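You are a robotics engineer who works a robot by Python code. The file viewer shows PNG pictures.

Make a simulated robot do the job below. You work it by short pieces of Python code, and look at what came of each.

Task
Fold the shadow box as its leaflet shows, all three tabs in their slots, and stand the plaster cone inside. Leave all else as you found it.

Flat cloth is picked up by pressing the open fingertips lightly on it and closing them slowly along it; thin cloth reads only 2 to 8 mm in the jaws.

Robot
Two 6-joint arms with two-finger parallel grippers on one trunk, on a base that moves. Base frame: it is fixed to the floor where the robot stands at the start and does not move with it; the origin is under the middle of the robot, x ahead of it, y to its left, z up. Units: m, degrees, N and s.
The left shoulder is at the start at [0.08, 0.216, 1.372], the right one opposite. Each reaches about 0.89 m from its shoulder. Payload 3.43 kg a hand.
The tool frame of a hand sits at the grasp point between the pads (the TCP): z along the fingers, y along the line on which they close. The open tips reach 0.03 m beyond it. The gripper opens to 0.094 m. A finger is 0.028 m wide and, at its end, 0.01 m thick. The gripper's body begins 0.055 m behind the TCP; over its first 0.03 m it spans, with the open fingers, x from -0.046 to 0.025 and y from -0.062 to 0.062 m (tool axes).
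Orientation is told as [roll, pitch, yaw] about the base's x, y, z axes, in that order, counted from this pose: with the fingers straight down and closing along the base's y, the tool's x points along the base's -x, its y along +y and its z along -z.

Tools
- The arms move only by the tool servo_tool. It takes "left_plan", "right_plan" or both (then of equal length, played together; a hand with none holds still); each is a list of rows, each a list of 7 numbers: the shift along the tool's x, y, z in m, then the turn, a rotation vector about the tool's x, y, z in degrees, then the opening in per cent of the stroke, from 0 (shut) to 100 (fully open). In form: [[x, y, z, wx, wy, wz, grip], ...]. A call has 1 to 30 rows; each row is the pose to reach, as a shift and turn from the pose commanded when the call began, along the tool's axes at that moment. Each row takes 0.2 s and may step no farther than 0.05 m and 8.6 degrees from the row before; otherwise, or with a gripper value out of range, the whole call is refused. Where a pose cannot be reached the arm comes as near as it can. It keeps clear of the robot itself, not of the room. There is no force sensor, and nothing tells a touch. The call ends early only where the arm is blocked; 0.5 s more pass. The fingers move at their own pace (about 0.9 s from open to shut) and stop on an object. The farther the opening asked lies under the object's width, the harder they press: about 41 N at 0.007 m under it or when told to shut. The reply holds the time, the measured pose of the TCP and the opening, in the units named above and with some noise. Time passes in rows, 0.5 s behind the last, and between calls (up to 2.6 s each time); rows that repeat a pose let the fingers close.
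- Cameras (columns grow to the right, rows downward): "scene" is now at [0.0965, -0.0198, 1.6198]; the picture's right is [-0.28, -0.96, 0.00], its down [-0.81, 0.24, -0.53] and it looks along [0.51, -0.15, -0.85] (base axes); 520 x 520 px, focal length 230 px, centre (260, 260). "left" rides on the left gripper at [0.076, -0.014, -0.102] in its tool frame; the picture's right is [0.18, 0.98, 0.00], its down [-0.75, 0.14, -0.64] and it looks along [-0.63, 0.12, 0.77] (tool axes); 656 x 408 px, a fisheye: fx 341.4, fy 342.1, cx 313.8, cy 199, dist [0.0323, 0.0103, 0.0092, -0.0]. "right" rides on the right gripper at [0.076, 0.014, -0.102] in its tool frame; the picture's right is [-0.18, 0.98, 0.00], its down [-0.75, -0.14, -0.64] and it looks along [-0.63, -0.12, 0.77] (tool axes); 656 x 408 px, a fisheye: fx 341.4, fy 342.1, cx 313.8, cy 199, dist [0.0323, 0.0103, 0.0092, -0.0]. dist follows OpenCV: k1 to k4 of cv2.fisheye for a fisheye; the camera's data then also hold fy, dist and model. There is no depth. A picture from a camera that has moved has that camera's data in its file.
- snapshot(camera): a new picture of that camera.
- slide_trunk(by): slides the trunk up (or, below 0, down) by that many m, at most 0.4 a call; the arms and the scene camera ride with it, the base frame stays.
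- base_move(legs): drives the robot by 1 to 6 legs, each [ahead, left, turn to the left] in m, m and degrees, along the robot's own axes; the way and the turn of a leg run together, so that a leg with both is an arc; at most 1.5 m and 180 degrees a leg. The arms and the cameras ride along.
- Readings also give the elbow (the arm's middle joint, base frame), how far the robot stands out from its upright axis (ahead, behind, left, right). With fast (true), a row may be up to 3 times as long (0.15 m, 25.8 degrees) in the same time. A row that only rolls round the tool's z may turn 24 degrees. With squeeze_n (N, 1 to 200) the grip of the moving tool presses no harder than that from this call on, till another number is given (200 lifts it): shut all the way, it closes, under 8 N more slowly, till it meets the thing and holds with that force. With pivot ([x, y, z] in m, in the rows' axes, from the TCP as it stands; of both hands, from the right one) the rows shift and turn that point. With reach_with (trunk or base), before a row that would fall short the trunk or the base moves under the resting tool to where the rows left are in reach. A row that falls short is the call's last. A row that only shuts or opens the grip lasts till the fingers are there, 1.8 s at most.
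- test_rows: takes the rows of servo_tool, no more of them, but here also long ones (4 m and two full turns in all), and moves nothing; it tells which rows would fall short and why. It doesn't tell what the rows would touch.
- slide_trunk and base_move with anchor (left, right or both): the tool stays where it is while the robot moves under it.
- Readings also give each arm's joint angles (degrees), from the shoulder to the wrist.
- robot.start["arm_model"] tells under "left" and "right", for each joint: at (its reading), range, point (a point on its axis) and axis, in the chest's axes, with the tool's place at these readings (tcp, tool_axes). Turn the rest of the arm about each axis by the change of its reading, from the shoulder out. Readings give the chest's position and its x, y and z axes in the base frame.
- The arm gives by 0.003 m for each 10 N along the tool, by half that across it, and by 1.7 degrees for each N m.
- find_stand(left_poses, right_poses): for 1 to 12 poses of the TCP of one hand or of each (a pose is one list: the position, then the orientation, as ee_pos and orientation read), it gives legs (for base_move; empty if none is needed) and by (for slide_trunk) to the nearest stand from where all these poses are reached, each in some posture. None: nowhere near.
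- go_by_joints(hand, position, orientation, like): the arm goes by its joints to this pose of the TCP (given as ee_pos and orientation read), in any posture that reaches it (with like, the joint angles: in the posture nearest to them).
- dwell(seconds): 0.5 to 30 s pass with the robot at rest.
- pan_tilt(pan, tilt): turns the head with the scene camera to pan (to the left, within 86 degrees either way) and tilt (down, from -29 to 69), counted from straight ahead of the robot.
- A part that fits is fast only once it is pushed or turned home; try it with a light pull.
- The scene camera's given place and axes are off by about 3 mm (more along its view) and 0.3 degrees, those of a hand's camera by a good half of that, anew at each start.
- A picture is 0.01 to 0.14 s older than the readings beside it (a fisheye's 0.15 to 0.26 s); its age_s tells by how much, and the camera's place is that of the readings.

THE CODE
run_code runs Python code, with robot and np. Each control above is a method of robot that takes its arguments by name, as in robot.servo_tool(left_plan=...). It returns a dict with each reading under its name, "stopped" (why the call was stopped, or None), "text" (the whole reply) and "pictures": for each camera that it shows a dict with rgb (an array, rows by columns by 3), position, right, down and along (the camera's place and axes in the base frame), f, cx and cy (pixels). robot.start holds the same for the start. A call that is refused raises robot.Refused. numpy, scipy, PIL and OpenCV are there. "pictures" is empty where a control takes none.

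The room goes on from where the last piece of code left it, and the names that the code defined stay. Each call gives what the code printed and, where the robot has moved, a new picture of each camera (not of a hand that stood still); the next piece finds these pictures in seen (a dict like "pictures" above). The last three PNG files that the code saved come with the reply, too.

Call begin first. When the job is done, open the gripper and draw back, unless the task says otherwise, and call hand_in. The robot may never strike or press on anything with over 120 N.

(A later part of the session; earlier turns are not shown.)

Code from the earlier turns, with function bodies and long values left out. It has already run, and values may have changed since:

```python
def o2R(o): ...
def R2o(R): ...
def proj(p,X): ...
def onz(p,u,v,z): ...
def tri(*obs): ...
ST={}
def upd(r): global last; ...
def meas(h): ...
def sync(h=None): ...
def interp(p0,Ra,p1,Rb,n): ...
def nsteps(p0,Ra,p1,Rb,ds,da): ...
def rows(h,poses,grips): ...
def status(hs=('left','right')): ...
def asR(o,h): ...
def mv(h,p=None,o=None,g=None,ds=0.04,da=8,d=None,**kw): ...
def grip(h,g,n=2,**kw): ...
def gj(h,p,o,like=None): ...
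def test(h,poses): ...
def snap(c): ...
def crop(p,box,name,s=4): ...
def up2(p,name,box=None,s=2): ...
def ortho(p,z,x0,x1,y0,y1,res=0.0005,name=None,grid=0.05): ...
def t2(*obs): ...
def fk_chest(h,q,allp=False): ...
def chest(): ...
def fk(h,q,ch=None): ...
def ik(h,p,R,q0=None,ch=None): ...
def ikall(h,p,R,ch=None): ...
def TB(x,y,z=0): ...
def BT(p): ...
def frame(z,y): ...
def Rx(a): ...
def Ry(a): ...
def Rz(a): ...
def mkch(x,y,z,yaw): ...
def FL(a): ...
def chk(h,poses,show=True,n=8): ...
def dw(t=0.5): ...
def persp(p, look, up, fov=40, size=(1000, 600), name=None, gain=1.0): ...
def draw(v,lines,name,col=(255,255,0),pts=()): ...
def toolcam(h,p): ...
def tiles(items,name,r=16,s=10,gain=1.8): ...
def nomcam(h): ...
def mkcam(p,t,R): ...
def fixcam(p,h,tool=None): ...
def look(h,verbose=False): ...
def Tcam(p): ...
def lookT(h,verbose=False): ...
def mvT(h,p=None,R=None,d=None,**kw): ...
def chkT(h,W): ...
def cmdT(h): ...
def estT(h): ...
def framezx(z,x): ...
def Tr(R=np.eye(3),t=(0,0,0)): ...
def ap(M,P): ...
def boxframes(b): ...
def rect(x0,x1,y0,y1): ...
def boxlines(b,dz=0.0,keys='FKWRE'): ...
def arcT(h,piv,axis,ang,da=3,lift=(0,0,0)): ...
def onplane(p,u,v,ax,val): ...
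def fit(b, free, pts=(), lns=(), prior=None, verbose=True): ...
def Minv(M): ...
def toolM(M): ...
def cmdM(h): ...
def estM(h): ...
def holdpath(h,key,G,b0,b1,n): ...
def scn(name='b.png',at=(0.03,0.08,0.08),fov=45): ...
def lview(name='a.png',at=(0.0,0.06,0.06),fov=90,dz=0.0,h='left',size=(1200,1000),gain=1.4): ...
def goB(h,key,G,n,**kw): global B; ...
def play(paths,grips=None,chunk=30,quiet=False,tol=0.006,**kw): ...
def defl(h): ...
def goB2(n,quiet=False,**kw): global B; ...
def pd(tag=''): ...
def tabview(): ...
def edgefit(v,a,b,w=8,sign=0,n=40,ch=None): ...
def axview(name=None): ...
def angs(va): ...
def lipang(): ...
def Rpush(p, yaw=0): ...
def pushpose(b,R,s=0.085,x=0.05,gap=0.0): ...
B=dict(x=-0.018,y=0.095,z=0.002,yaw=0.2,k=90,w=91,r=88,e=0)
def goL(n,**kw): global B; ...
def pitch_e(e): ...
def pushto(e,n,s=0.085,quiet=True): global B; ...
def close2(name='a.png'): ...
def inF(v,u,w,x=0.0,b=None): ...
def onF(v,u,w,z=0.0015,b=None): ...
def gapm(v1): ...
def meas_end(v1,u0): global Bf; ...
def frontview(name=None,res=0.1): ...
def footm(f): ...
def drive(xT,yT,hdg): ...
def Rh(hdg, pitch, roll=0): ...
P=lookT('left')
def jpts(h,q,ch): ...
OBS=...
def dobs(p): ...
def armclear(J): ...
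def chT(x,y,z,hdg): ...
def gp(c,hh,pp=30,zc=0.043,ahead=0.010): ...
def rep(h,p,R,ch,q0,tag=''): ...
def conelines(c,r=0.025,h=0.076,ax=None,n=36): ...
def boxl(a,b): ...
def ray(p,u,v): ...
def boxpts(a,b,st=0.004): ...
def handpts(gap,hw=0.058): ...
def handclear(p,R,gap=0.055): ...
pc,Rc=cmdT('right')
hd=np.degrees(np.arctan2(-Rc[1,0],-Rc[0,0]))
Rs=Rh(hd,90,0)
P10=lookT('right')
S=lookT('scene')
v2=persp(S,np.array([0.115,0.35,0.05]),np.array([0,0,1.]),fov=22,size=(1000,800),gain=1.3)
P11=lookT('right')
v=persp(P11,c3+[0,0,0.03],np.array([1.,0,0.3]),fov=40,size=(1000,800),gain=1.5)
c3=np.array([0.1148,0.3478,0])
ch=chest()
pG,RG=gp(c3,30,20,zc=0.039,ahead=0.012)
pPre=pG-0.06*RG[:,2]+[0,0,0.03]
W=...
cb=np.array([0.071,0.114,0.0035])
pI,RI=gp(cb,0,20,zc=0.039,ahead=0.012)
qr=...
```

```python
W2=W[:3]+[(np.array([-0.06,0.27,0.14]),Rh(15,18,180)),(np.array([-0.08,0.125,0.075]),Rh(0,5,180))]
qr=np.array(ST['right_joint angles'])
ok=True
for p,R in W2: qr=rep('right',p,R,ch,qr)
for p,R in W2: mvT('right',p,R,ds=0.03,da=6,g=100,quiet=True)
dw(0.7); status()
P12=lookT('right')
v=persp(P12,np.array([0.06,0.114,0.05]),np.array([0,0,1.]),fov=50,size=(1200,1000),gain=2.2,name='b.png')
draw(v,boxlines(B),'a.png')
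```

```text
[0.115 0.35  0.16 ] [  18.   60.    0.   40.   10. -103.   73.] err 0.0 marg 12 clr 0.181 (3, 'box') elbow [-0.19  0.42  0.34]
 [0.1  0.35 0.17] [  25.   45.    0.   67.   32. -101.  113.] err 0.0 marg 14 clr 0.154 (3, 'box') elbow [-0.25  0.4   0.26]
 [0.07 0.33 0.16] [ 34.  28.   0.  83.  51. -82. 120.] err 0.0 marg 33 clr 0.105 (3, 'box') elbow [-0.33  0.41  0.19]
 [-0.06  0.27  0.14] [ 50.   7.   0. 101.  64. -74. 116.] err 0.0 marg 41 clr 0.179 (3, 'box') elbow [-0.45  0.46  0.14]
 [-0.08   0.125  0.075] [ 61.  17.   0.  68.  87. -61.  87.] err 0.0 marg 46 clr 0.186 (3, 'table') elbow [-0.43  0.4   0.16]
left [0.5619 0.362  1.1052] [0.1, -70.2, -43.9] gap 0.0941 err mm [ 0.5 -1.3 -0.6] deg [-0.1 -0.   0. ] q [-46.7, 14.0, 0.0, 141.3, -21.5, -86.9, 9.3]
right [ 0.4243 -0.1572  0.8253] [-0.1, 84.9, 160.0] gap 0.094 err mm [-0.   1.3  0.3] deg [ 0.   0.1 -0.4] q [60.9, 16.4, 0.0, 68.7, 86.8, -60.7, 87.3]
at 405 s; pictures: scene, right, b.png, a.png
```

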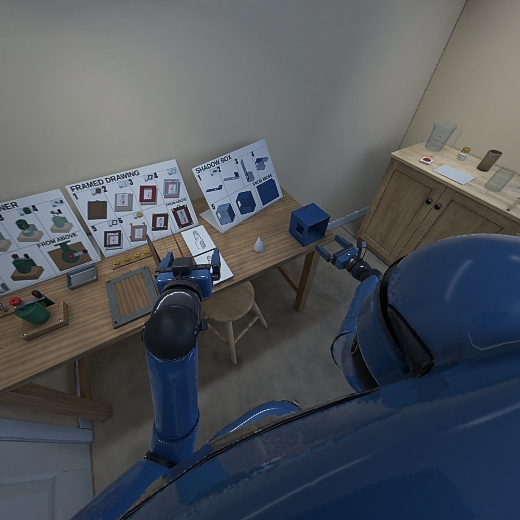

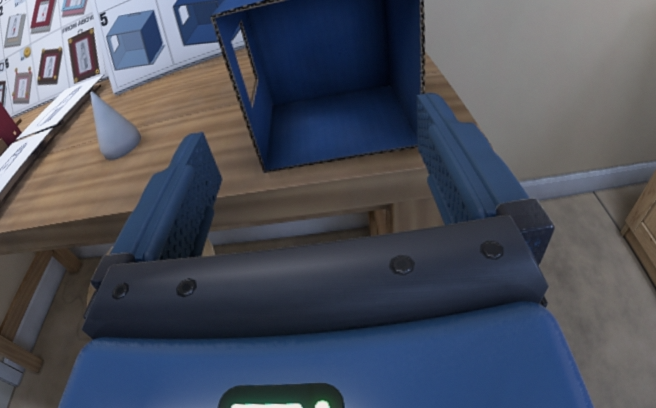

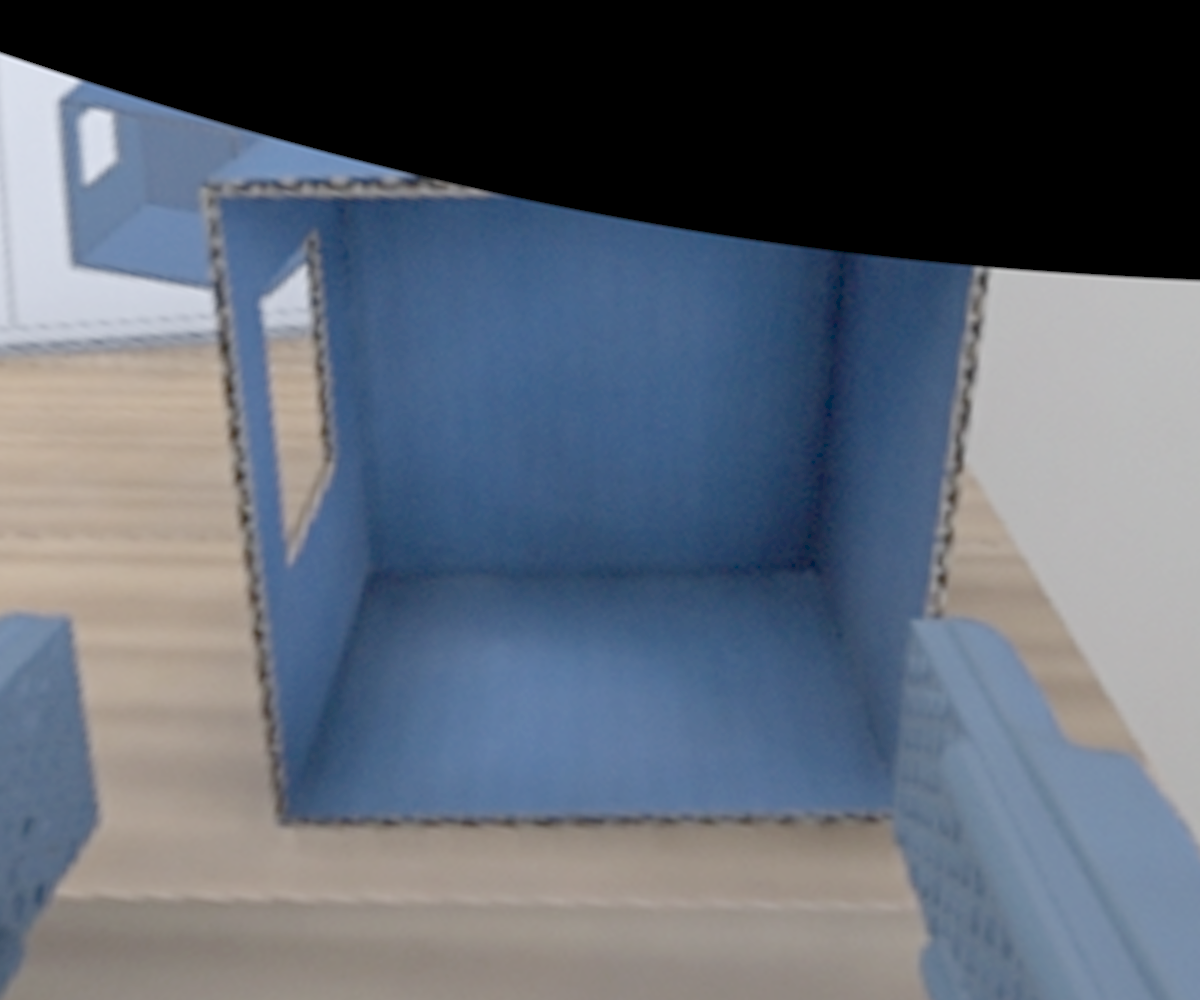

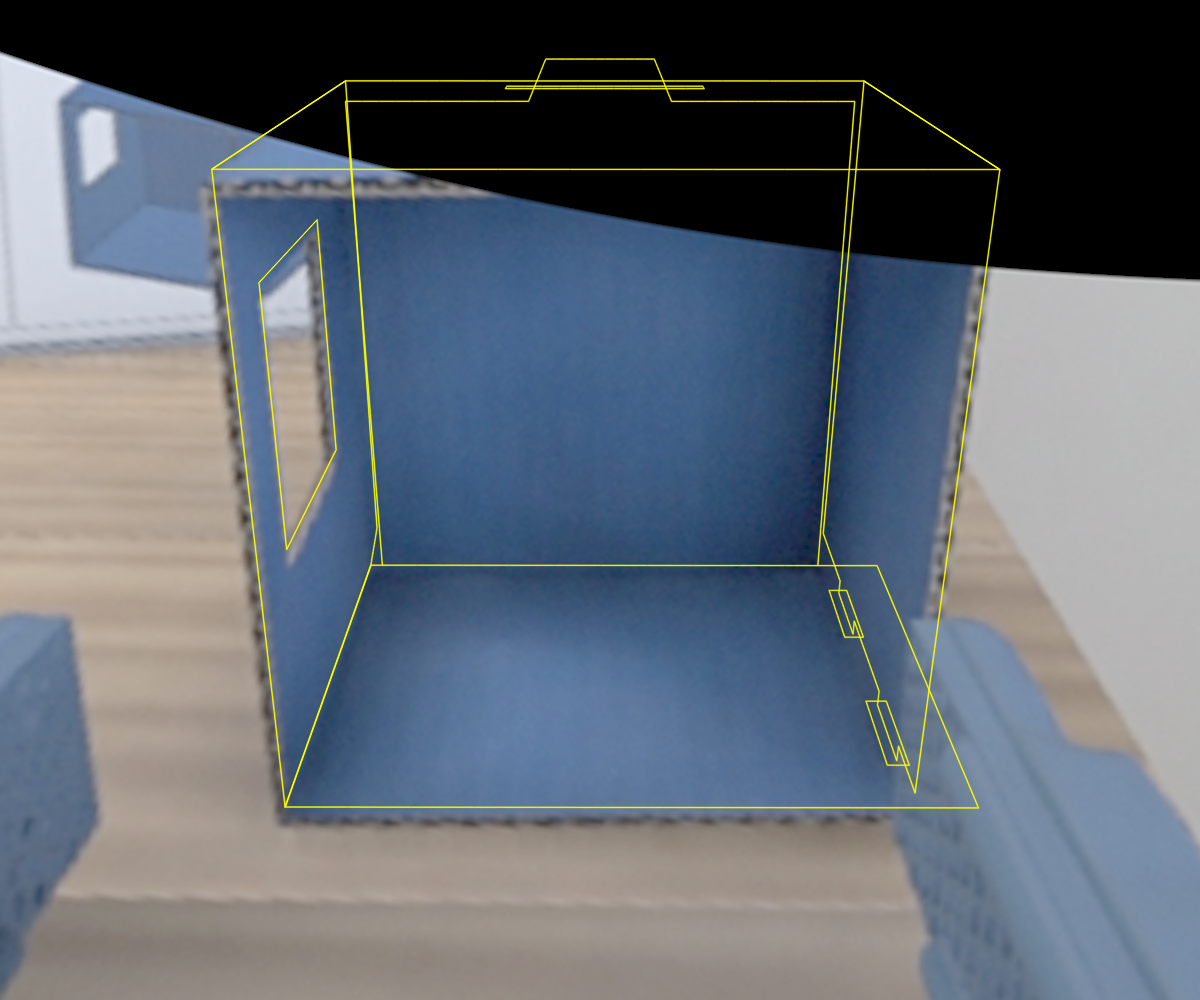

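```python
mvT('right',np.array([-0.07,0.26,0.11]),Rh(15,15,180),ds=0.03,da=6,quiet=True)
mvT('right',pPre,RG,g=70,ds=0.02,da=5)
dw(0.7)
P13=lookT('right')
v=persp(P13,c3+[0,0,0.03],np.array([0,0,1.]),fov=50,size=(1000,800),gain=1.5)
draw(v,conelines(c3,h=0.07),'a.png')
```

```text
right [ 0.6176 -0.0255  0.8446] [-0.5, 69.9, -169.8] gap 0.0696 err mm [1.8 0.3 1. ] deg [0.2 0.1 0.2] q [37.5, 23.3, 0.0, 71.3, 67.1, -71.3, 102.5]
at 409 s; pictures: scene, right, a.png
```

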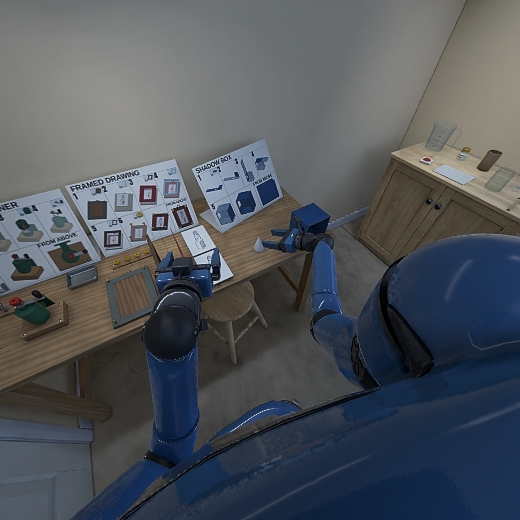

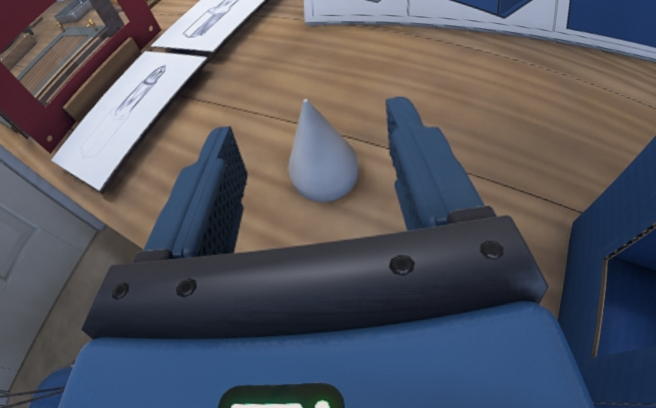

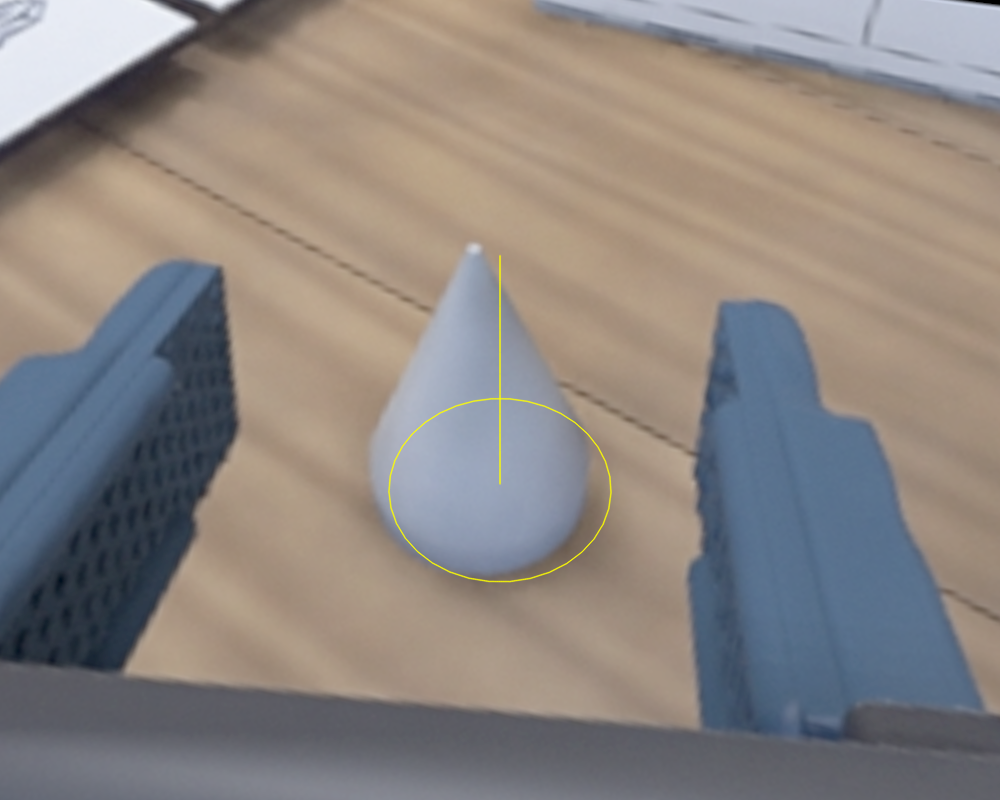

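```python
a=onplane(v,480,476,2,0.0); b=onplane(v,474,247,2,0.07); print(a,b)
c4=(a+b)/2; c4[2]=0
pG,RG=gp(c4,30,20,zc=0.039,ahead=0.012)
mvT('right',pG-0.03*RG[:,2],RG,ds=0.015,quiet=True)
mvT('right',pG,RG,ds=0.01)
dw(0.7)
P14=lookT('right')
v=persp(P14,c4+[0,0,0.03],np.array([0,0,1.]),fov=60,size=(1000,800),gain=1.5)
pT,RTl=estT('right')[:2]; g=ST['right_finger_gap']
FL=[(pT+RTl@a_,pT+RTl@b_) for s in (1,-1) for a_,b_ in boxl((-0.014,s*g/2,-0.03),(0.014,s*g/2,0.03))]
draw(v,conelines(c4,h=0.07)+FL,'a.png')
```

```text
[0.114  0.3528 0.    ] [0.1139 0.3528 0.07  ]
right [ 0.6717 -0.0111  0.7945] [-0.4, 70.0, -170.3] gap 0.066 err mm [-0.4 -0.6  1.4] deg [ 0.1  0.  -0.4] q [31.5, 28.5, 0.0, 53.9, 71.3, -60.9, 92.6]
at 412 s; pictures: scene, right, a.png
```

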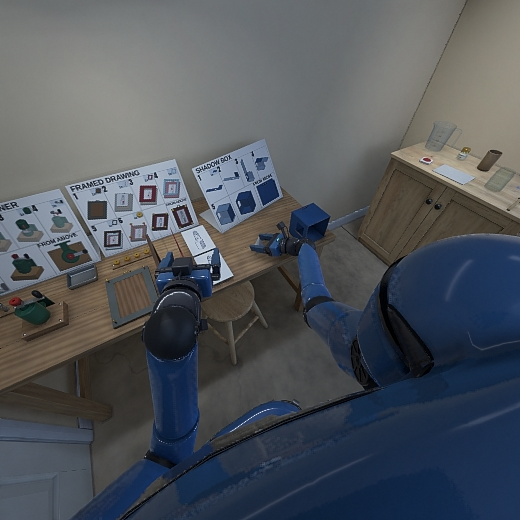

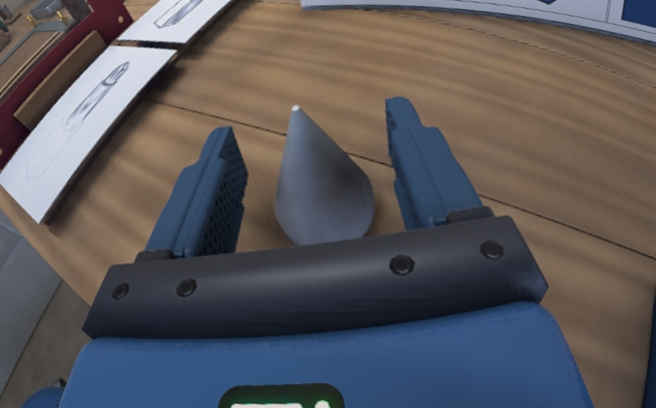

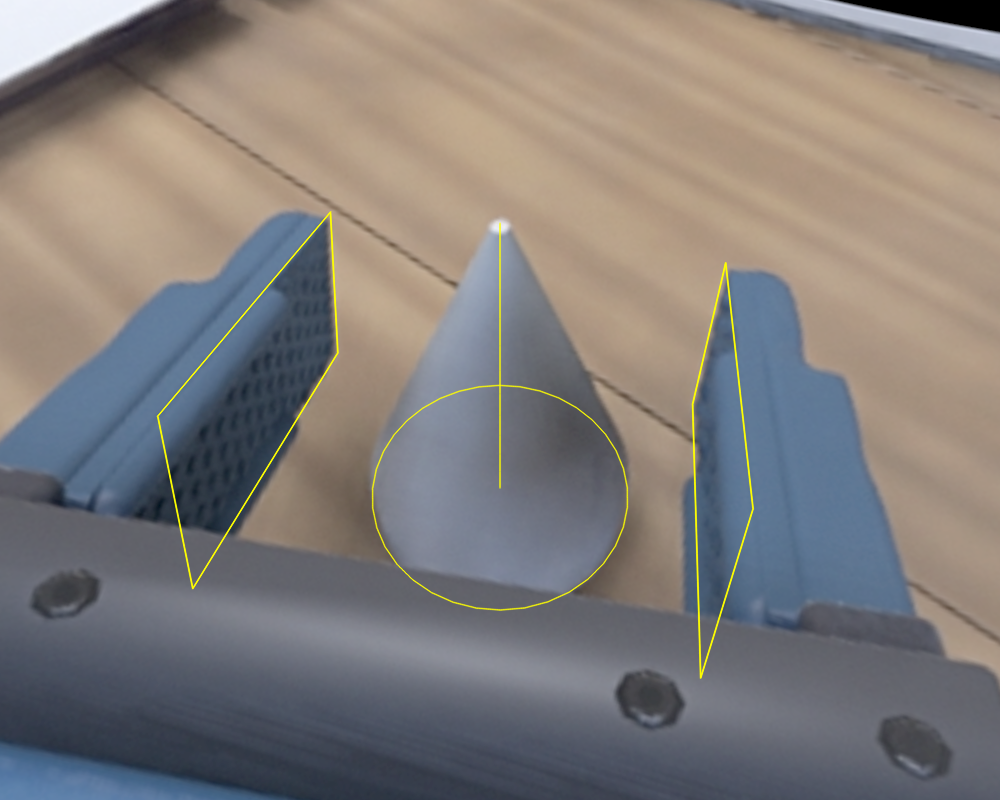

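```python
grip('right',46,n=2,squeeze_n=12)
grip('right',0,n=3,squeeze_n=12)
dw(0.5); print(ST['right_finger_gap']); pGr=estT('right')[0]; print(pGr)
mvT('right',d=[0,0,0.02],ds=0.005)
for i in range(2):
    dw(1.0); print(ST['right_finger_gap'])
pT,RTl=estT('right')[:2]
cN=c4+(pT-pGr)
P15=lookT('right')
v=persp(P15,cN+[0,0,0.03],np.array([0,0,1.]),fov=60,size=(1000,800),gain=1.5)
draw(v,conelines(cN,h=0.07),'a.png')
S=lookT('scene')
v2=persp(S,cN+[0,0,0.03],np.array([0,0,1.]),fov=18,size=(1000,800),gain=1.3)
draw(v2,conelines(cN,h=0.07),'b.png')
```

```text
right [ 0.6709 -0.0104  0.7944] [-0.7, 69.8, -170.5] gap 0.0451 err mm [-1.2  0.1  1.3] deg [ 0.2  0.2 -0.3] q [31.5, 28.6, 0.0, 53.6, 71.3, -60.8, 92.5]
right [ 0.6714 -0.0106  0.7949] [-0.8, 70.0, -170.5] gap 0.0361 err mm [-0.7 -0.1  1.8] deg [ 0.3  0.  -0.2] q [31.5, 28.6, 0.0, 53.7, 71.3, -60.9, 92.6]
0.0361
[0.1034 0.3467 0.0448]
right [ 0.6714 -0.0106  0.8147] [0.2, 70.1, -169.6] gap 0.0222 err mm [-0.7 -0.1  1.6] deg [-0.  -0.1 -0.3] q [31.4, 27.4, 0.0, 59.2, 69.2, -62.1, 96.9]
0.0207
0.0207
at 420 s; pictures: scene, right, a.png, b.png
```

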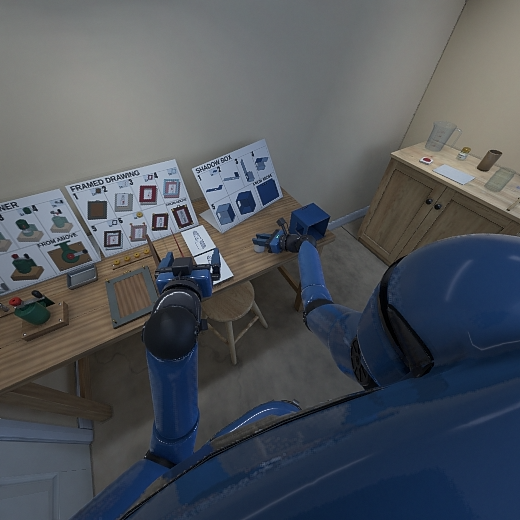

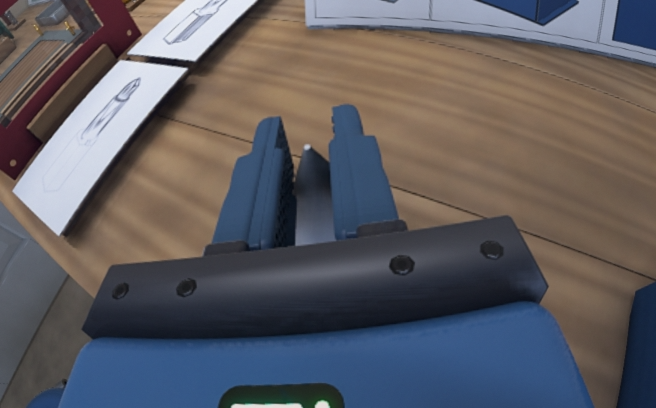

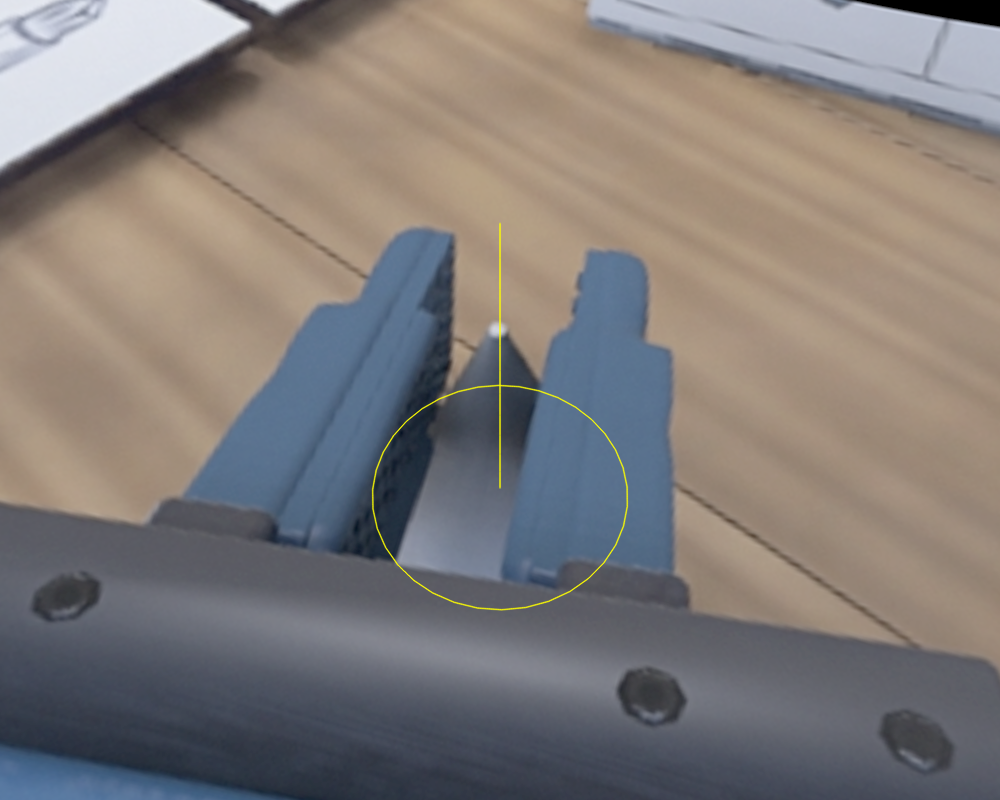

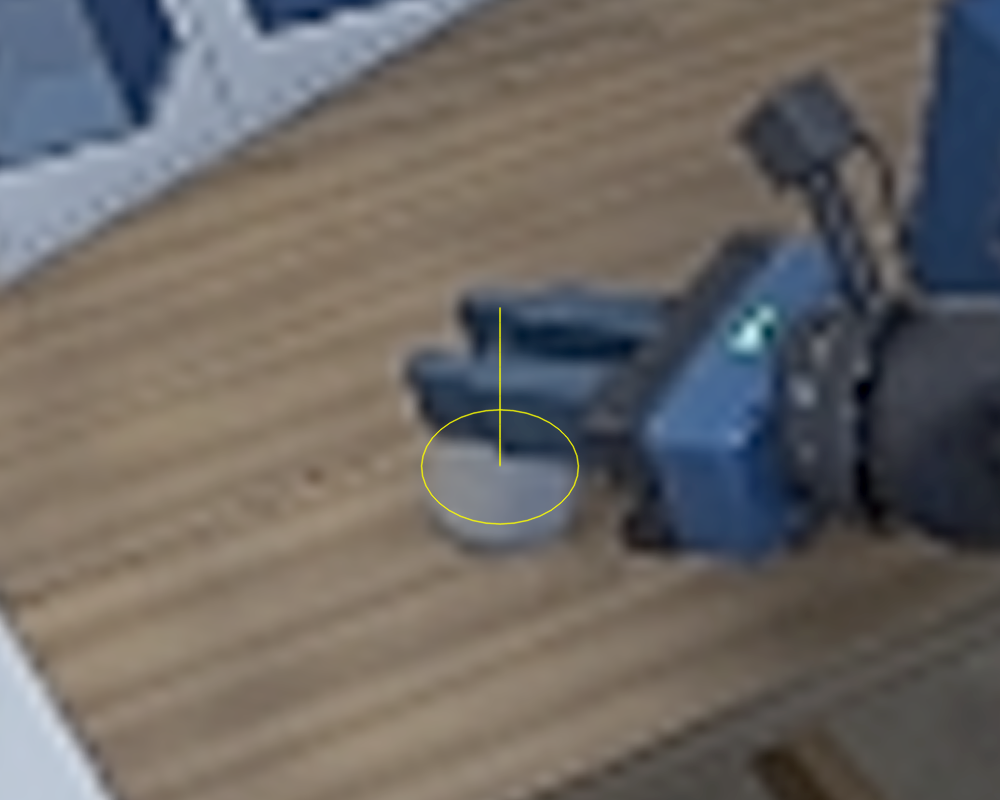

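```python
grip('right',70,n=2)
mvT('right',pG-0.07*RG[:,2]*[1,1,0]+[0,0,0.025],RG,ds=0.02,quiet=True)
Rl=Rh(20,-4,180)
pl=c4+[0,0,0.03]-0.2*Rl[:,2]*[1,1,0]
qr=np.array(ST['right_joint angles'])
rep('right',pl,Rl,chest(),qr); print(handclear(pl,Rl,0.094))
va=persp(P12,c4+[0,0,0.03],np.array([0,0,1.]),fov=18,size=(800,900),gain=1.5,name='a.png')
vb=persp(P,np.array([0.3305,1.1845,0.03]),np.array([0,0,1.]),fov=14,size=(800,900),gain=1.4,name='b.png')
```

```text
right [ 0.6712 -0.0105  0.8147] [0.1, 70.2, -169.7] gap 0.0654 err mm [-0.9  0.   1.6] deg [ 0.  -0.2 -0.3] q [31.4, 27.4, 0.0, 59.3, 69.2, -62.1, 96.9]
 [-0.074  0.285  0.03 ] [ 52.   9.   0.  64.  99. -75.  71.] err 0.0 marg 40 clr 0.156 (3, 'table') elbow [-0.44  0.45  0.14]
[(0.0309, ('fing', 'table')), (0.0815, ('fing', 'box')), (0.1022, ('body', 'table')), (0.1318, ('body', 'box'))]
at 422 s; pictures: scene, right, a.png, b.png
```

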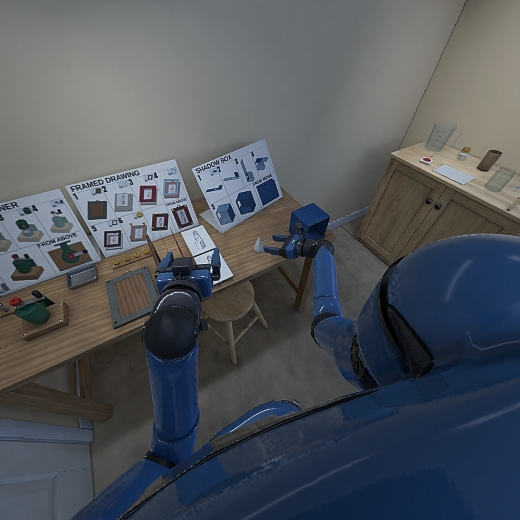

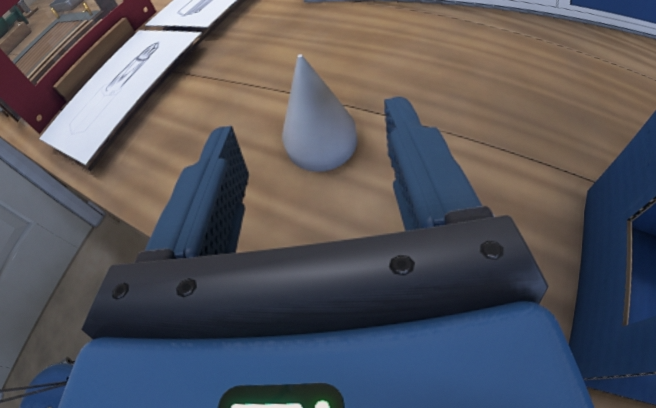

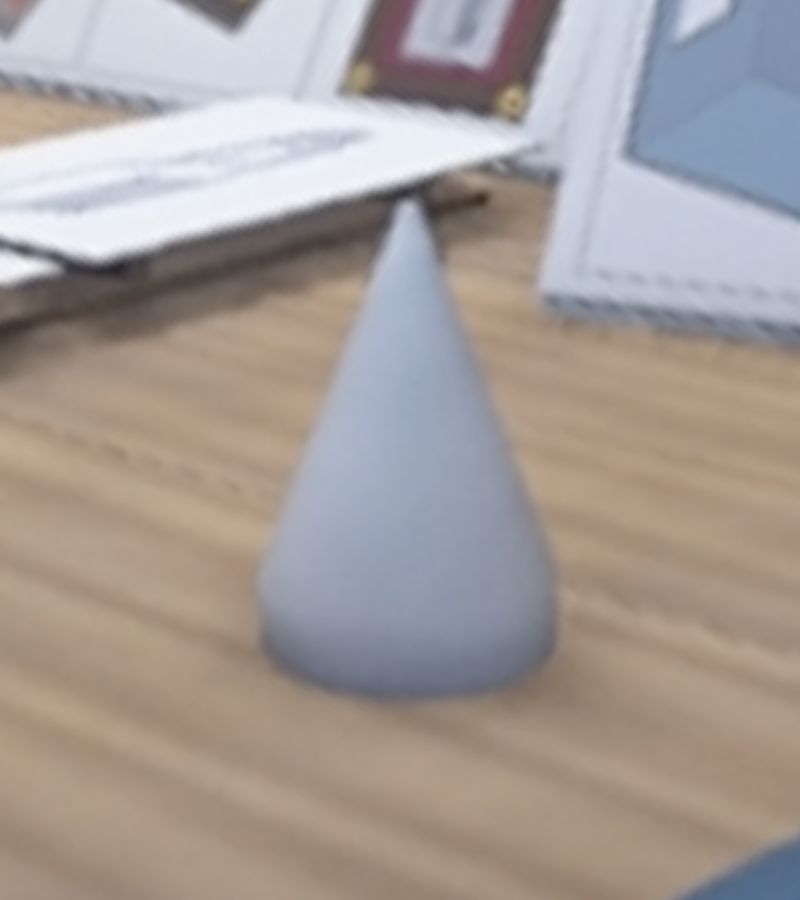

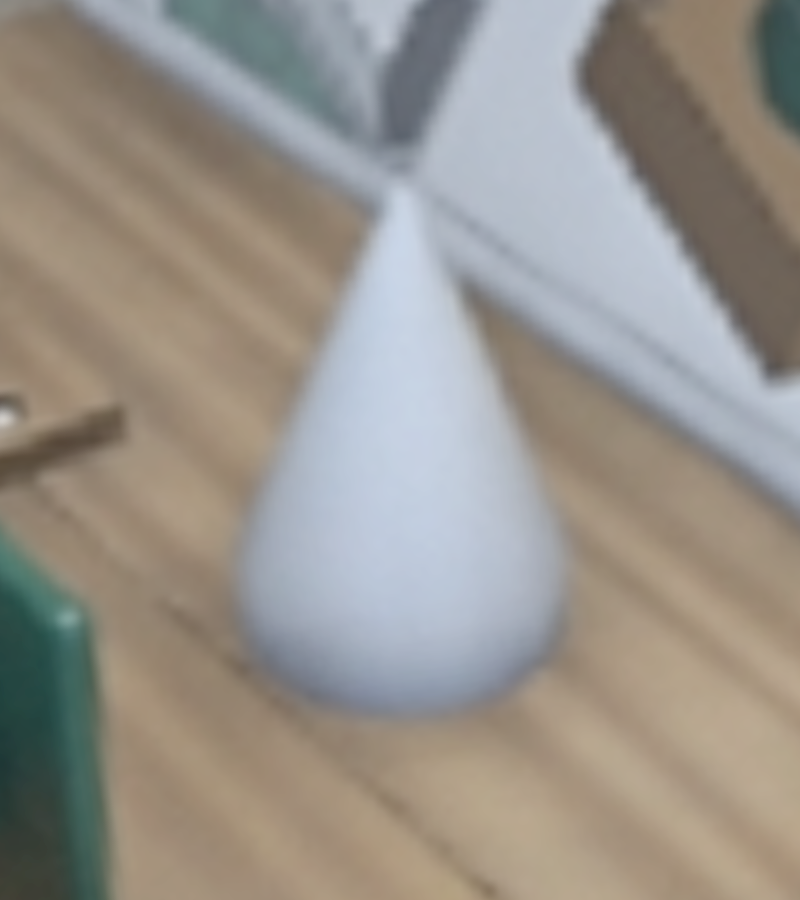

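```python
P16=lookT('right')
v=persp(P16,c4+[0,0,0.03],np.array([0,0,1.]),fov=40,size=(1000,800),gain=1.5)
def cone2(c,ax=None):
    c=np.array(c,float); a_=np.array([0,0,1.]) if ax is None else np.array(ax)
    return conelines(c,h=0.07,ax=ax)+conelines(c+0.008*a_,h=0.0,ax=ax)
draw(v,cone2(c4),'b.png')
CORN=np.array([-0.014,0,0.03])
def gp2(c,hh,pp,zt=0.0015,ahead=0.0035):
    R=Rh(hh,pp,180); f=np.array([np.cos(np.radians(hh)),np.sin(np.radians(hh)),0])
    return np.array(c,float)+ahead*f+[0,0,zt]-R@CORN,R
pG,RG=gp2(c4,30,27)
print(pG,handclear(pG,RG,0.066))
mvT('right',pG+[0,0,0.03]-0.02*RG[:,2],RG,g=72,ds=0.02,quiet=True)
mvT('right',pG+[0,0,0.008],RG,ds=0.01)
dw(0.7)
pT,RTl=estT('right')[:2]; print('corner',pT+RTl@CORN)
P17=lookT('right')
v=persp(P17,c4+[0,0,0.02],np.array([0,0,1.]),fov=60,size=(1000,800),gain=1.5)
g=ST['right_finger_gap']
FL=[(pT+RTl@a_,pT+RTl@b_) for s in (1,-1) for a_,b_ in boxl((-0.014,s*g/2,-0.03),(0.014,s*g/2,0.03))]
draw(v,cone2(c4)+FL,'a.png')
```

```text
[0.0993 0.3444 0.0276] [(0.0015, ('fing', 'table')), (0.0116, ('body', 'table')), (0.0414, ('wrist', 'table')), (0.0545, ('body', 'box'))]
right [ 0.6664 -0.0131  0.7861] [0.0, 63.1, -169.6] gap 0.0675 err mm [-0.2 -1.5  0.5] deg [ 0.  -0.1 -0.1] q [31.1, 28.5, 0.0, 56.4, 62.4, -62.3, 98.7]
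corner [0.1167 0.3537 0.0103]
at 426 s; pictures: scene, right, b.png, a.png
```

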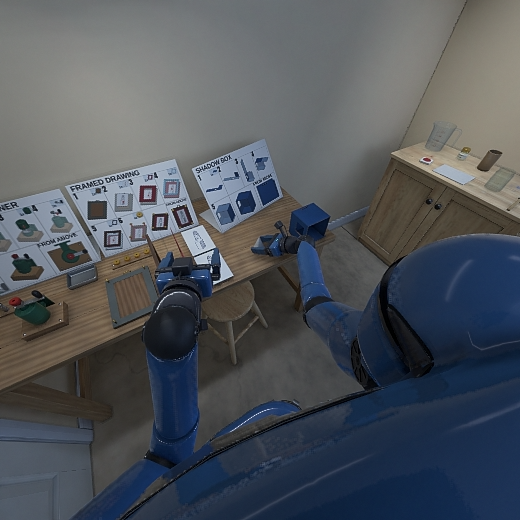

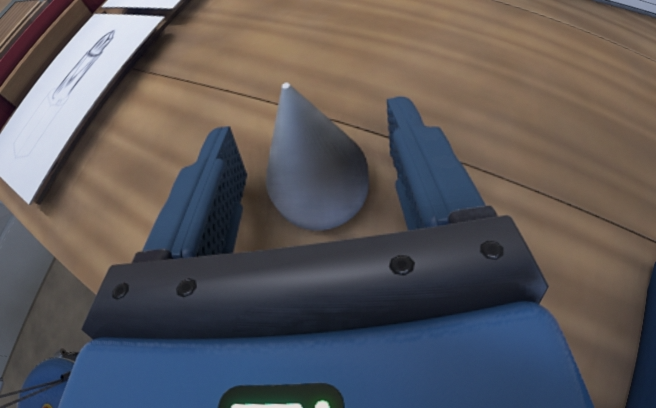

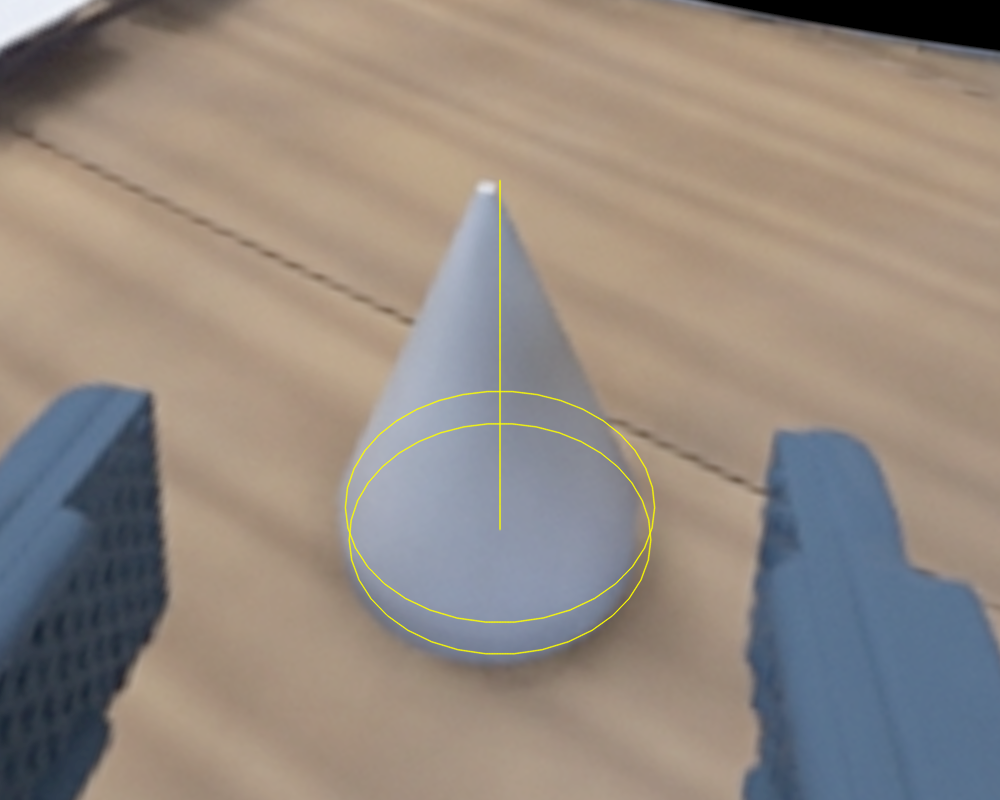

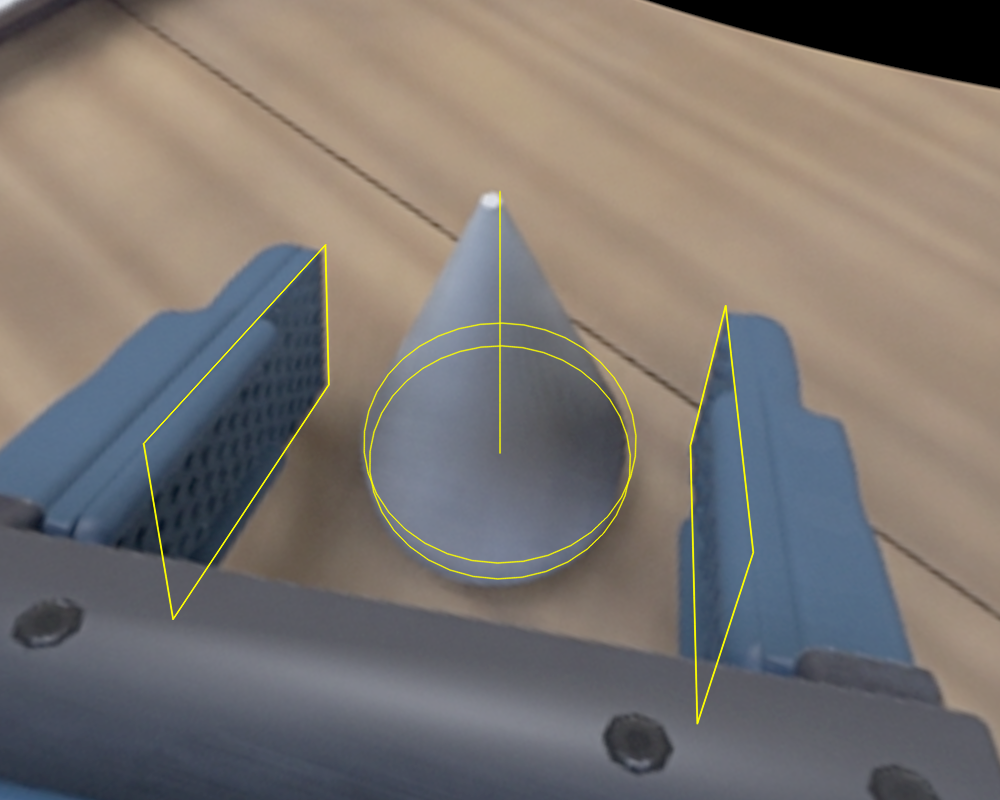

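```python
c4=c4+[-0.0017,0.0004,0]
pG,RG=gp2(c4,30,27,zt=0.0005,ahead=0.004)
mvT('right',pG,RG,ds=0.003)
dw(0.5); pT,RTl=estT('right')[:2]; print('corner',pT+RTl@CORN)
grip('right',60,n=2,squeeze_n=15)
grip('right',0,n=3,squeeze_n=15)
dw(0.5); pGr,RGr=estT('right')[:2]; print(ST['right_finger_gap'],'corner',pGr+RGr@CORN)
mvT('right',d=[0,0,0.012],ds=0.004)
for i in range(2):
    dw(1.0); print(ST['right_finger_gap'])
pT,RTl=estT('right')[:2]
cN=c4+(pT-pGr)
P15=lookT('right')
v=persp(P15,cN+[0,0,0.02],np.array([0,0,1.]),fov=60,size=(1000,800),gain=1.5)
draw(v,cone2(cN),'a.png')
S=lookT('scene')
v2=persp(S,cN+[0,0,0.03],np.array([0,0,1.]),fov=18,size=(1000,800),gain=1.3)
draw(v2,conelines(cN,h=0.07),'b.png')
```

```text
right [ 0.6648 -0.0093  0.7771] [0.0, 63.1, -169.6] gap 0.0675 err mm [-0.8  1.2  0.5] deg [ 0.  -0.1 -0.1] q [31.0, 28.4, 0.0, 55.0, 63.0, -61.6, 97.3]
corner [0.1148 0.356  0.0013]
right [ 0.6646 -0.0093  0.7771] [-0.1, 63.1, -169.7] gap 0.0587 err mm [-1.   1.2  0.5] deg [ 0.1 -0.1 -0.1] q [31.0, 28.4, 0.0, 55.0, 63.0, -61.6, 97.3]
right [ 0.6649 -0.0096  0.7769] [-0.1, 63.0, -169.8] gap 0.0466 err mm [-0.7  0.9  0.3] deg [ 0.   0.  -0.2] q [31.0, 28.5, 0.0, 54.8, 63.0, -61.6, 97.3]
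0.0466 corner [0.115  0.3559 0.001 ]
right [ 0.6657 -0.0091  0.7885] [-0.1, 63.0, -169.8] gap 0.0466 err mm [ 0.1  1.4 -0.1] deg [ 0.   0.  -0.2] q [31.0, 27.9, 0.0, 58.1, 61.7, -62.7, 100.0]
0.0466
0.0466
at 434 s; pictures: scene, right, a.png, b.png
```

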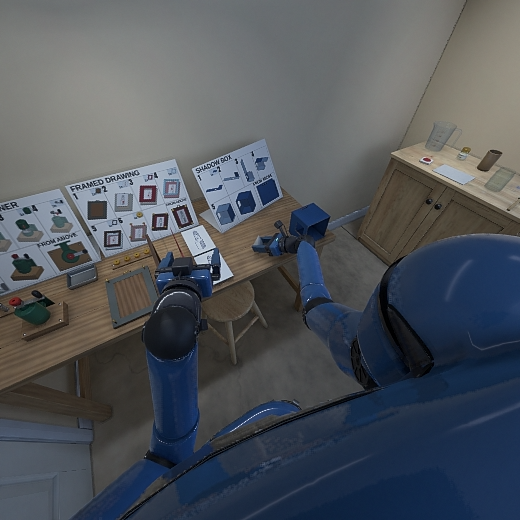

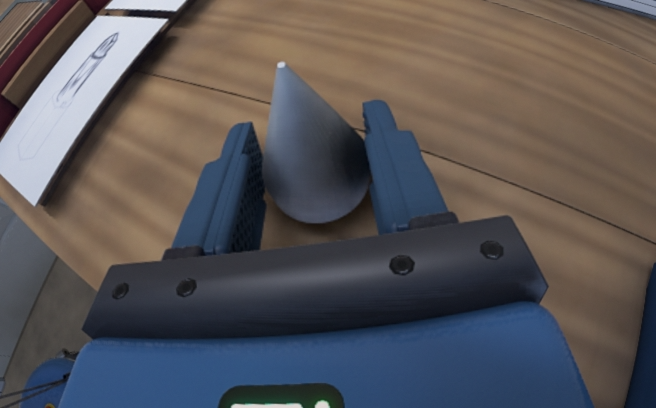

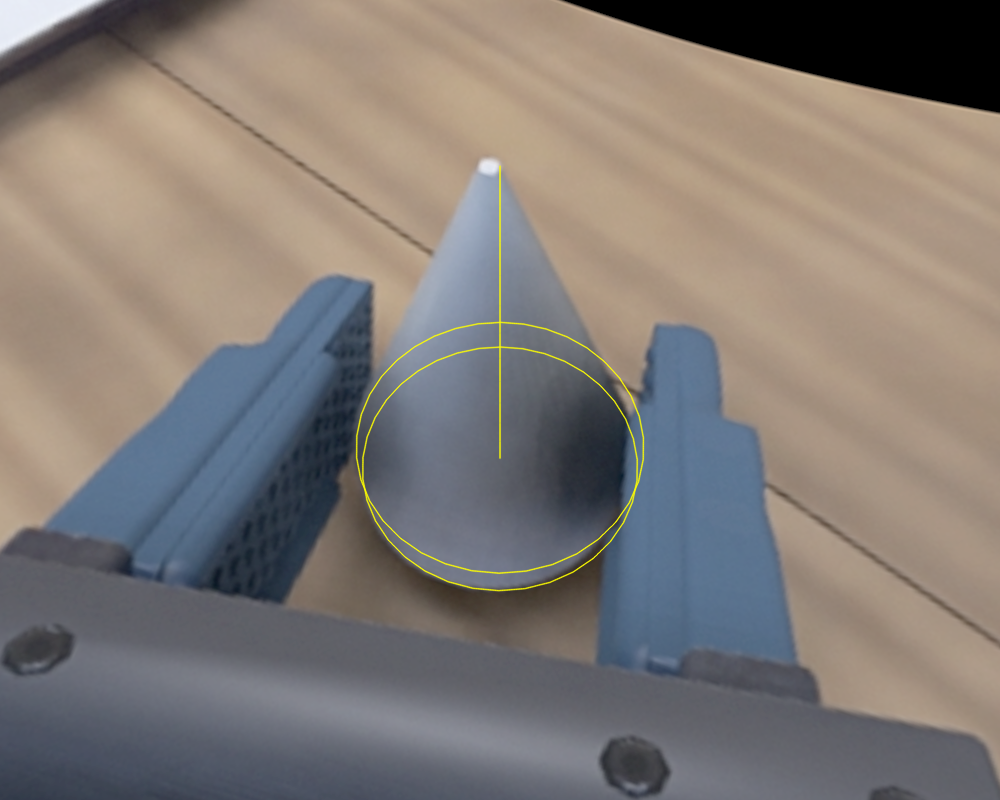

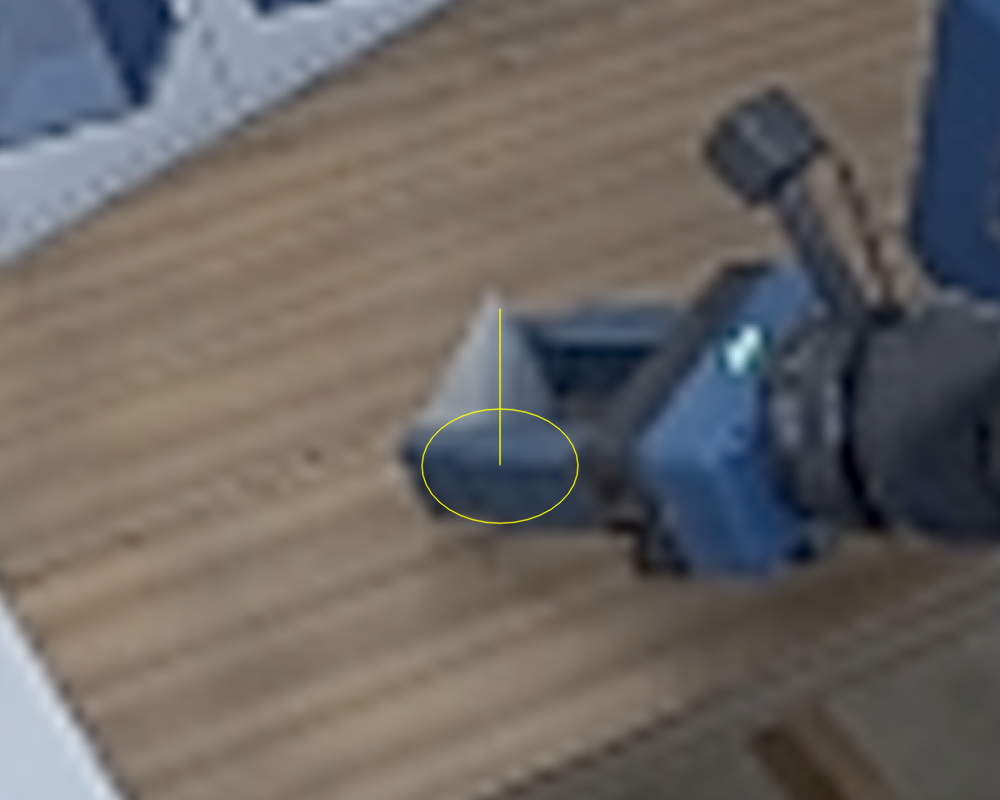

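```python
cT=RGr.T@(c4-pGr); cT[1]=0; print(cT)
def hp(c,hh):
    R=Rh(hh,27,180); return np.array(c,float)-R@cT,R
path=[((0.11,0.353,0.022),30),((0.04,0.31,0.022),10),((-0.025,0.26,0.022),0),((-0.025,0.115,0.016),0)]
qr=np.array(ST['right_joint angles'])
prev=None; mins=[]
for c_,hh in path:
    p,R=hp(c_,hh); qr=rep('right',p,R,chest(),qr)
    if prev is not None:
        for t in np.linspace(0,1,8):
            pp_,RR_=hp(np.array(prev[0])*(1-t)+np.array(c_)*t,prev[1]*(1-t)+hh*t)
            mins.append(min(dobs(pp_+G@RR_.T)['box'].min() for G in handpts(0.05).values()))
    prev=(c_,hh)
print(np.round(mins,3))
assert min(mins)>0.02
for c_,hh in path:
    p,R=hp(c_,hh); mvT('right',p,R,ds=0.012,da=3,quiet=True)
dw(0.7); status()
pT,RTl=estT('right')[:2]; cN=pT+RTl@cT; print(cN)
P18=lookT('right')
v=persp(P18,np.array([0.01,0.114,0.05]),np.array([0,0,1.]),fov=70,size=(1100,900),gain=1.9)
draw(v,boxlines(B)+cone2(cN),'a.png')
S=lookT('scene')
v2=persp(S,np.array([0.0,0.114,0.06]),np.array([0,0,1.]),fov=20,size=(1000,800),gain=1.4,name='b.png')
```

```text
[-0.0166  0.      0.0271]
 [0.096 0.345 0.049] [ 31.  27.   0.  61.  61. -64. 102.] err 0.0 marg 51 clr 0.065 (3, 'box') elbow [-0.33  0.42  0.19]
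 [0.024 0.307 0.049] [ 35.  11.   0.  85.  51. -55. 120.] err 0.0 marg 52 clr 0.101 (3, 'table') elbow [-0.42  0.46  0.15]
 [-0.042  0.26   0.049] [ 43.   4.   0.  94.  49. -55. 123.] err 0.0 marg 49 clr 0.151 (3, 'table') elbow [-0.46  0.48  0.14]
 [-0.042  0.115  0.043] [ 55.  23.   0.  66.  59. -60. 107.] err 0.0 marg 52 clr 0.14 (3, 'box') elbow [-0.4   0.38  0.18]
[0.055 0.059 0.065 0.069 0.072 0.073 0.073 0.073 0.073 0.072 0.074 0.072 0.068 0.065 0.061 0.059 0.059 0.043 0.033 0.032 0.032 0.032 0.032 0.032]
left [0.5619 0.3618 1.1052] [0.3, -70.1, -44.0] gap 0.0941 err mm [ 0.5 -1.5 -0.6] deg [ 0.  -0.   0.1] q [-46.7, 14.0, 0.0, 141.3, -21.5, -86.9, 9.3]
right [ 0.4581 -0.1808  0.7939] [-0.1, 62.6, 160.0] gap 0.0466 err mm [ 1.  -0.1  0.8] deg [ 0.2  0.4 -0.4] q [55.3, 22.7, 0.0, 67.4, 57.9, -59.7, 107.7]
[-0.025   0.1155  0.0168]
at 442 s; pictures: scene, right, a.png, b.png
```

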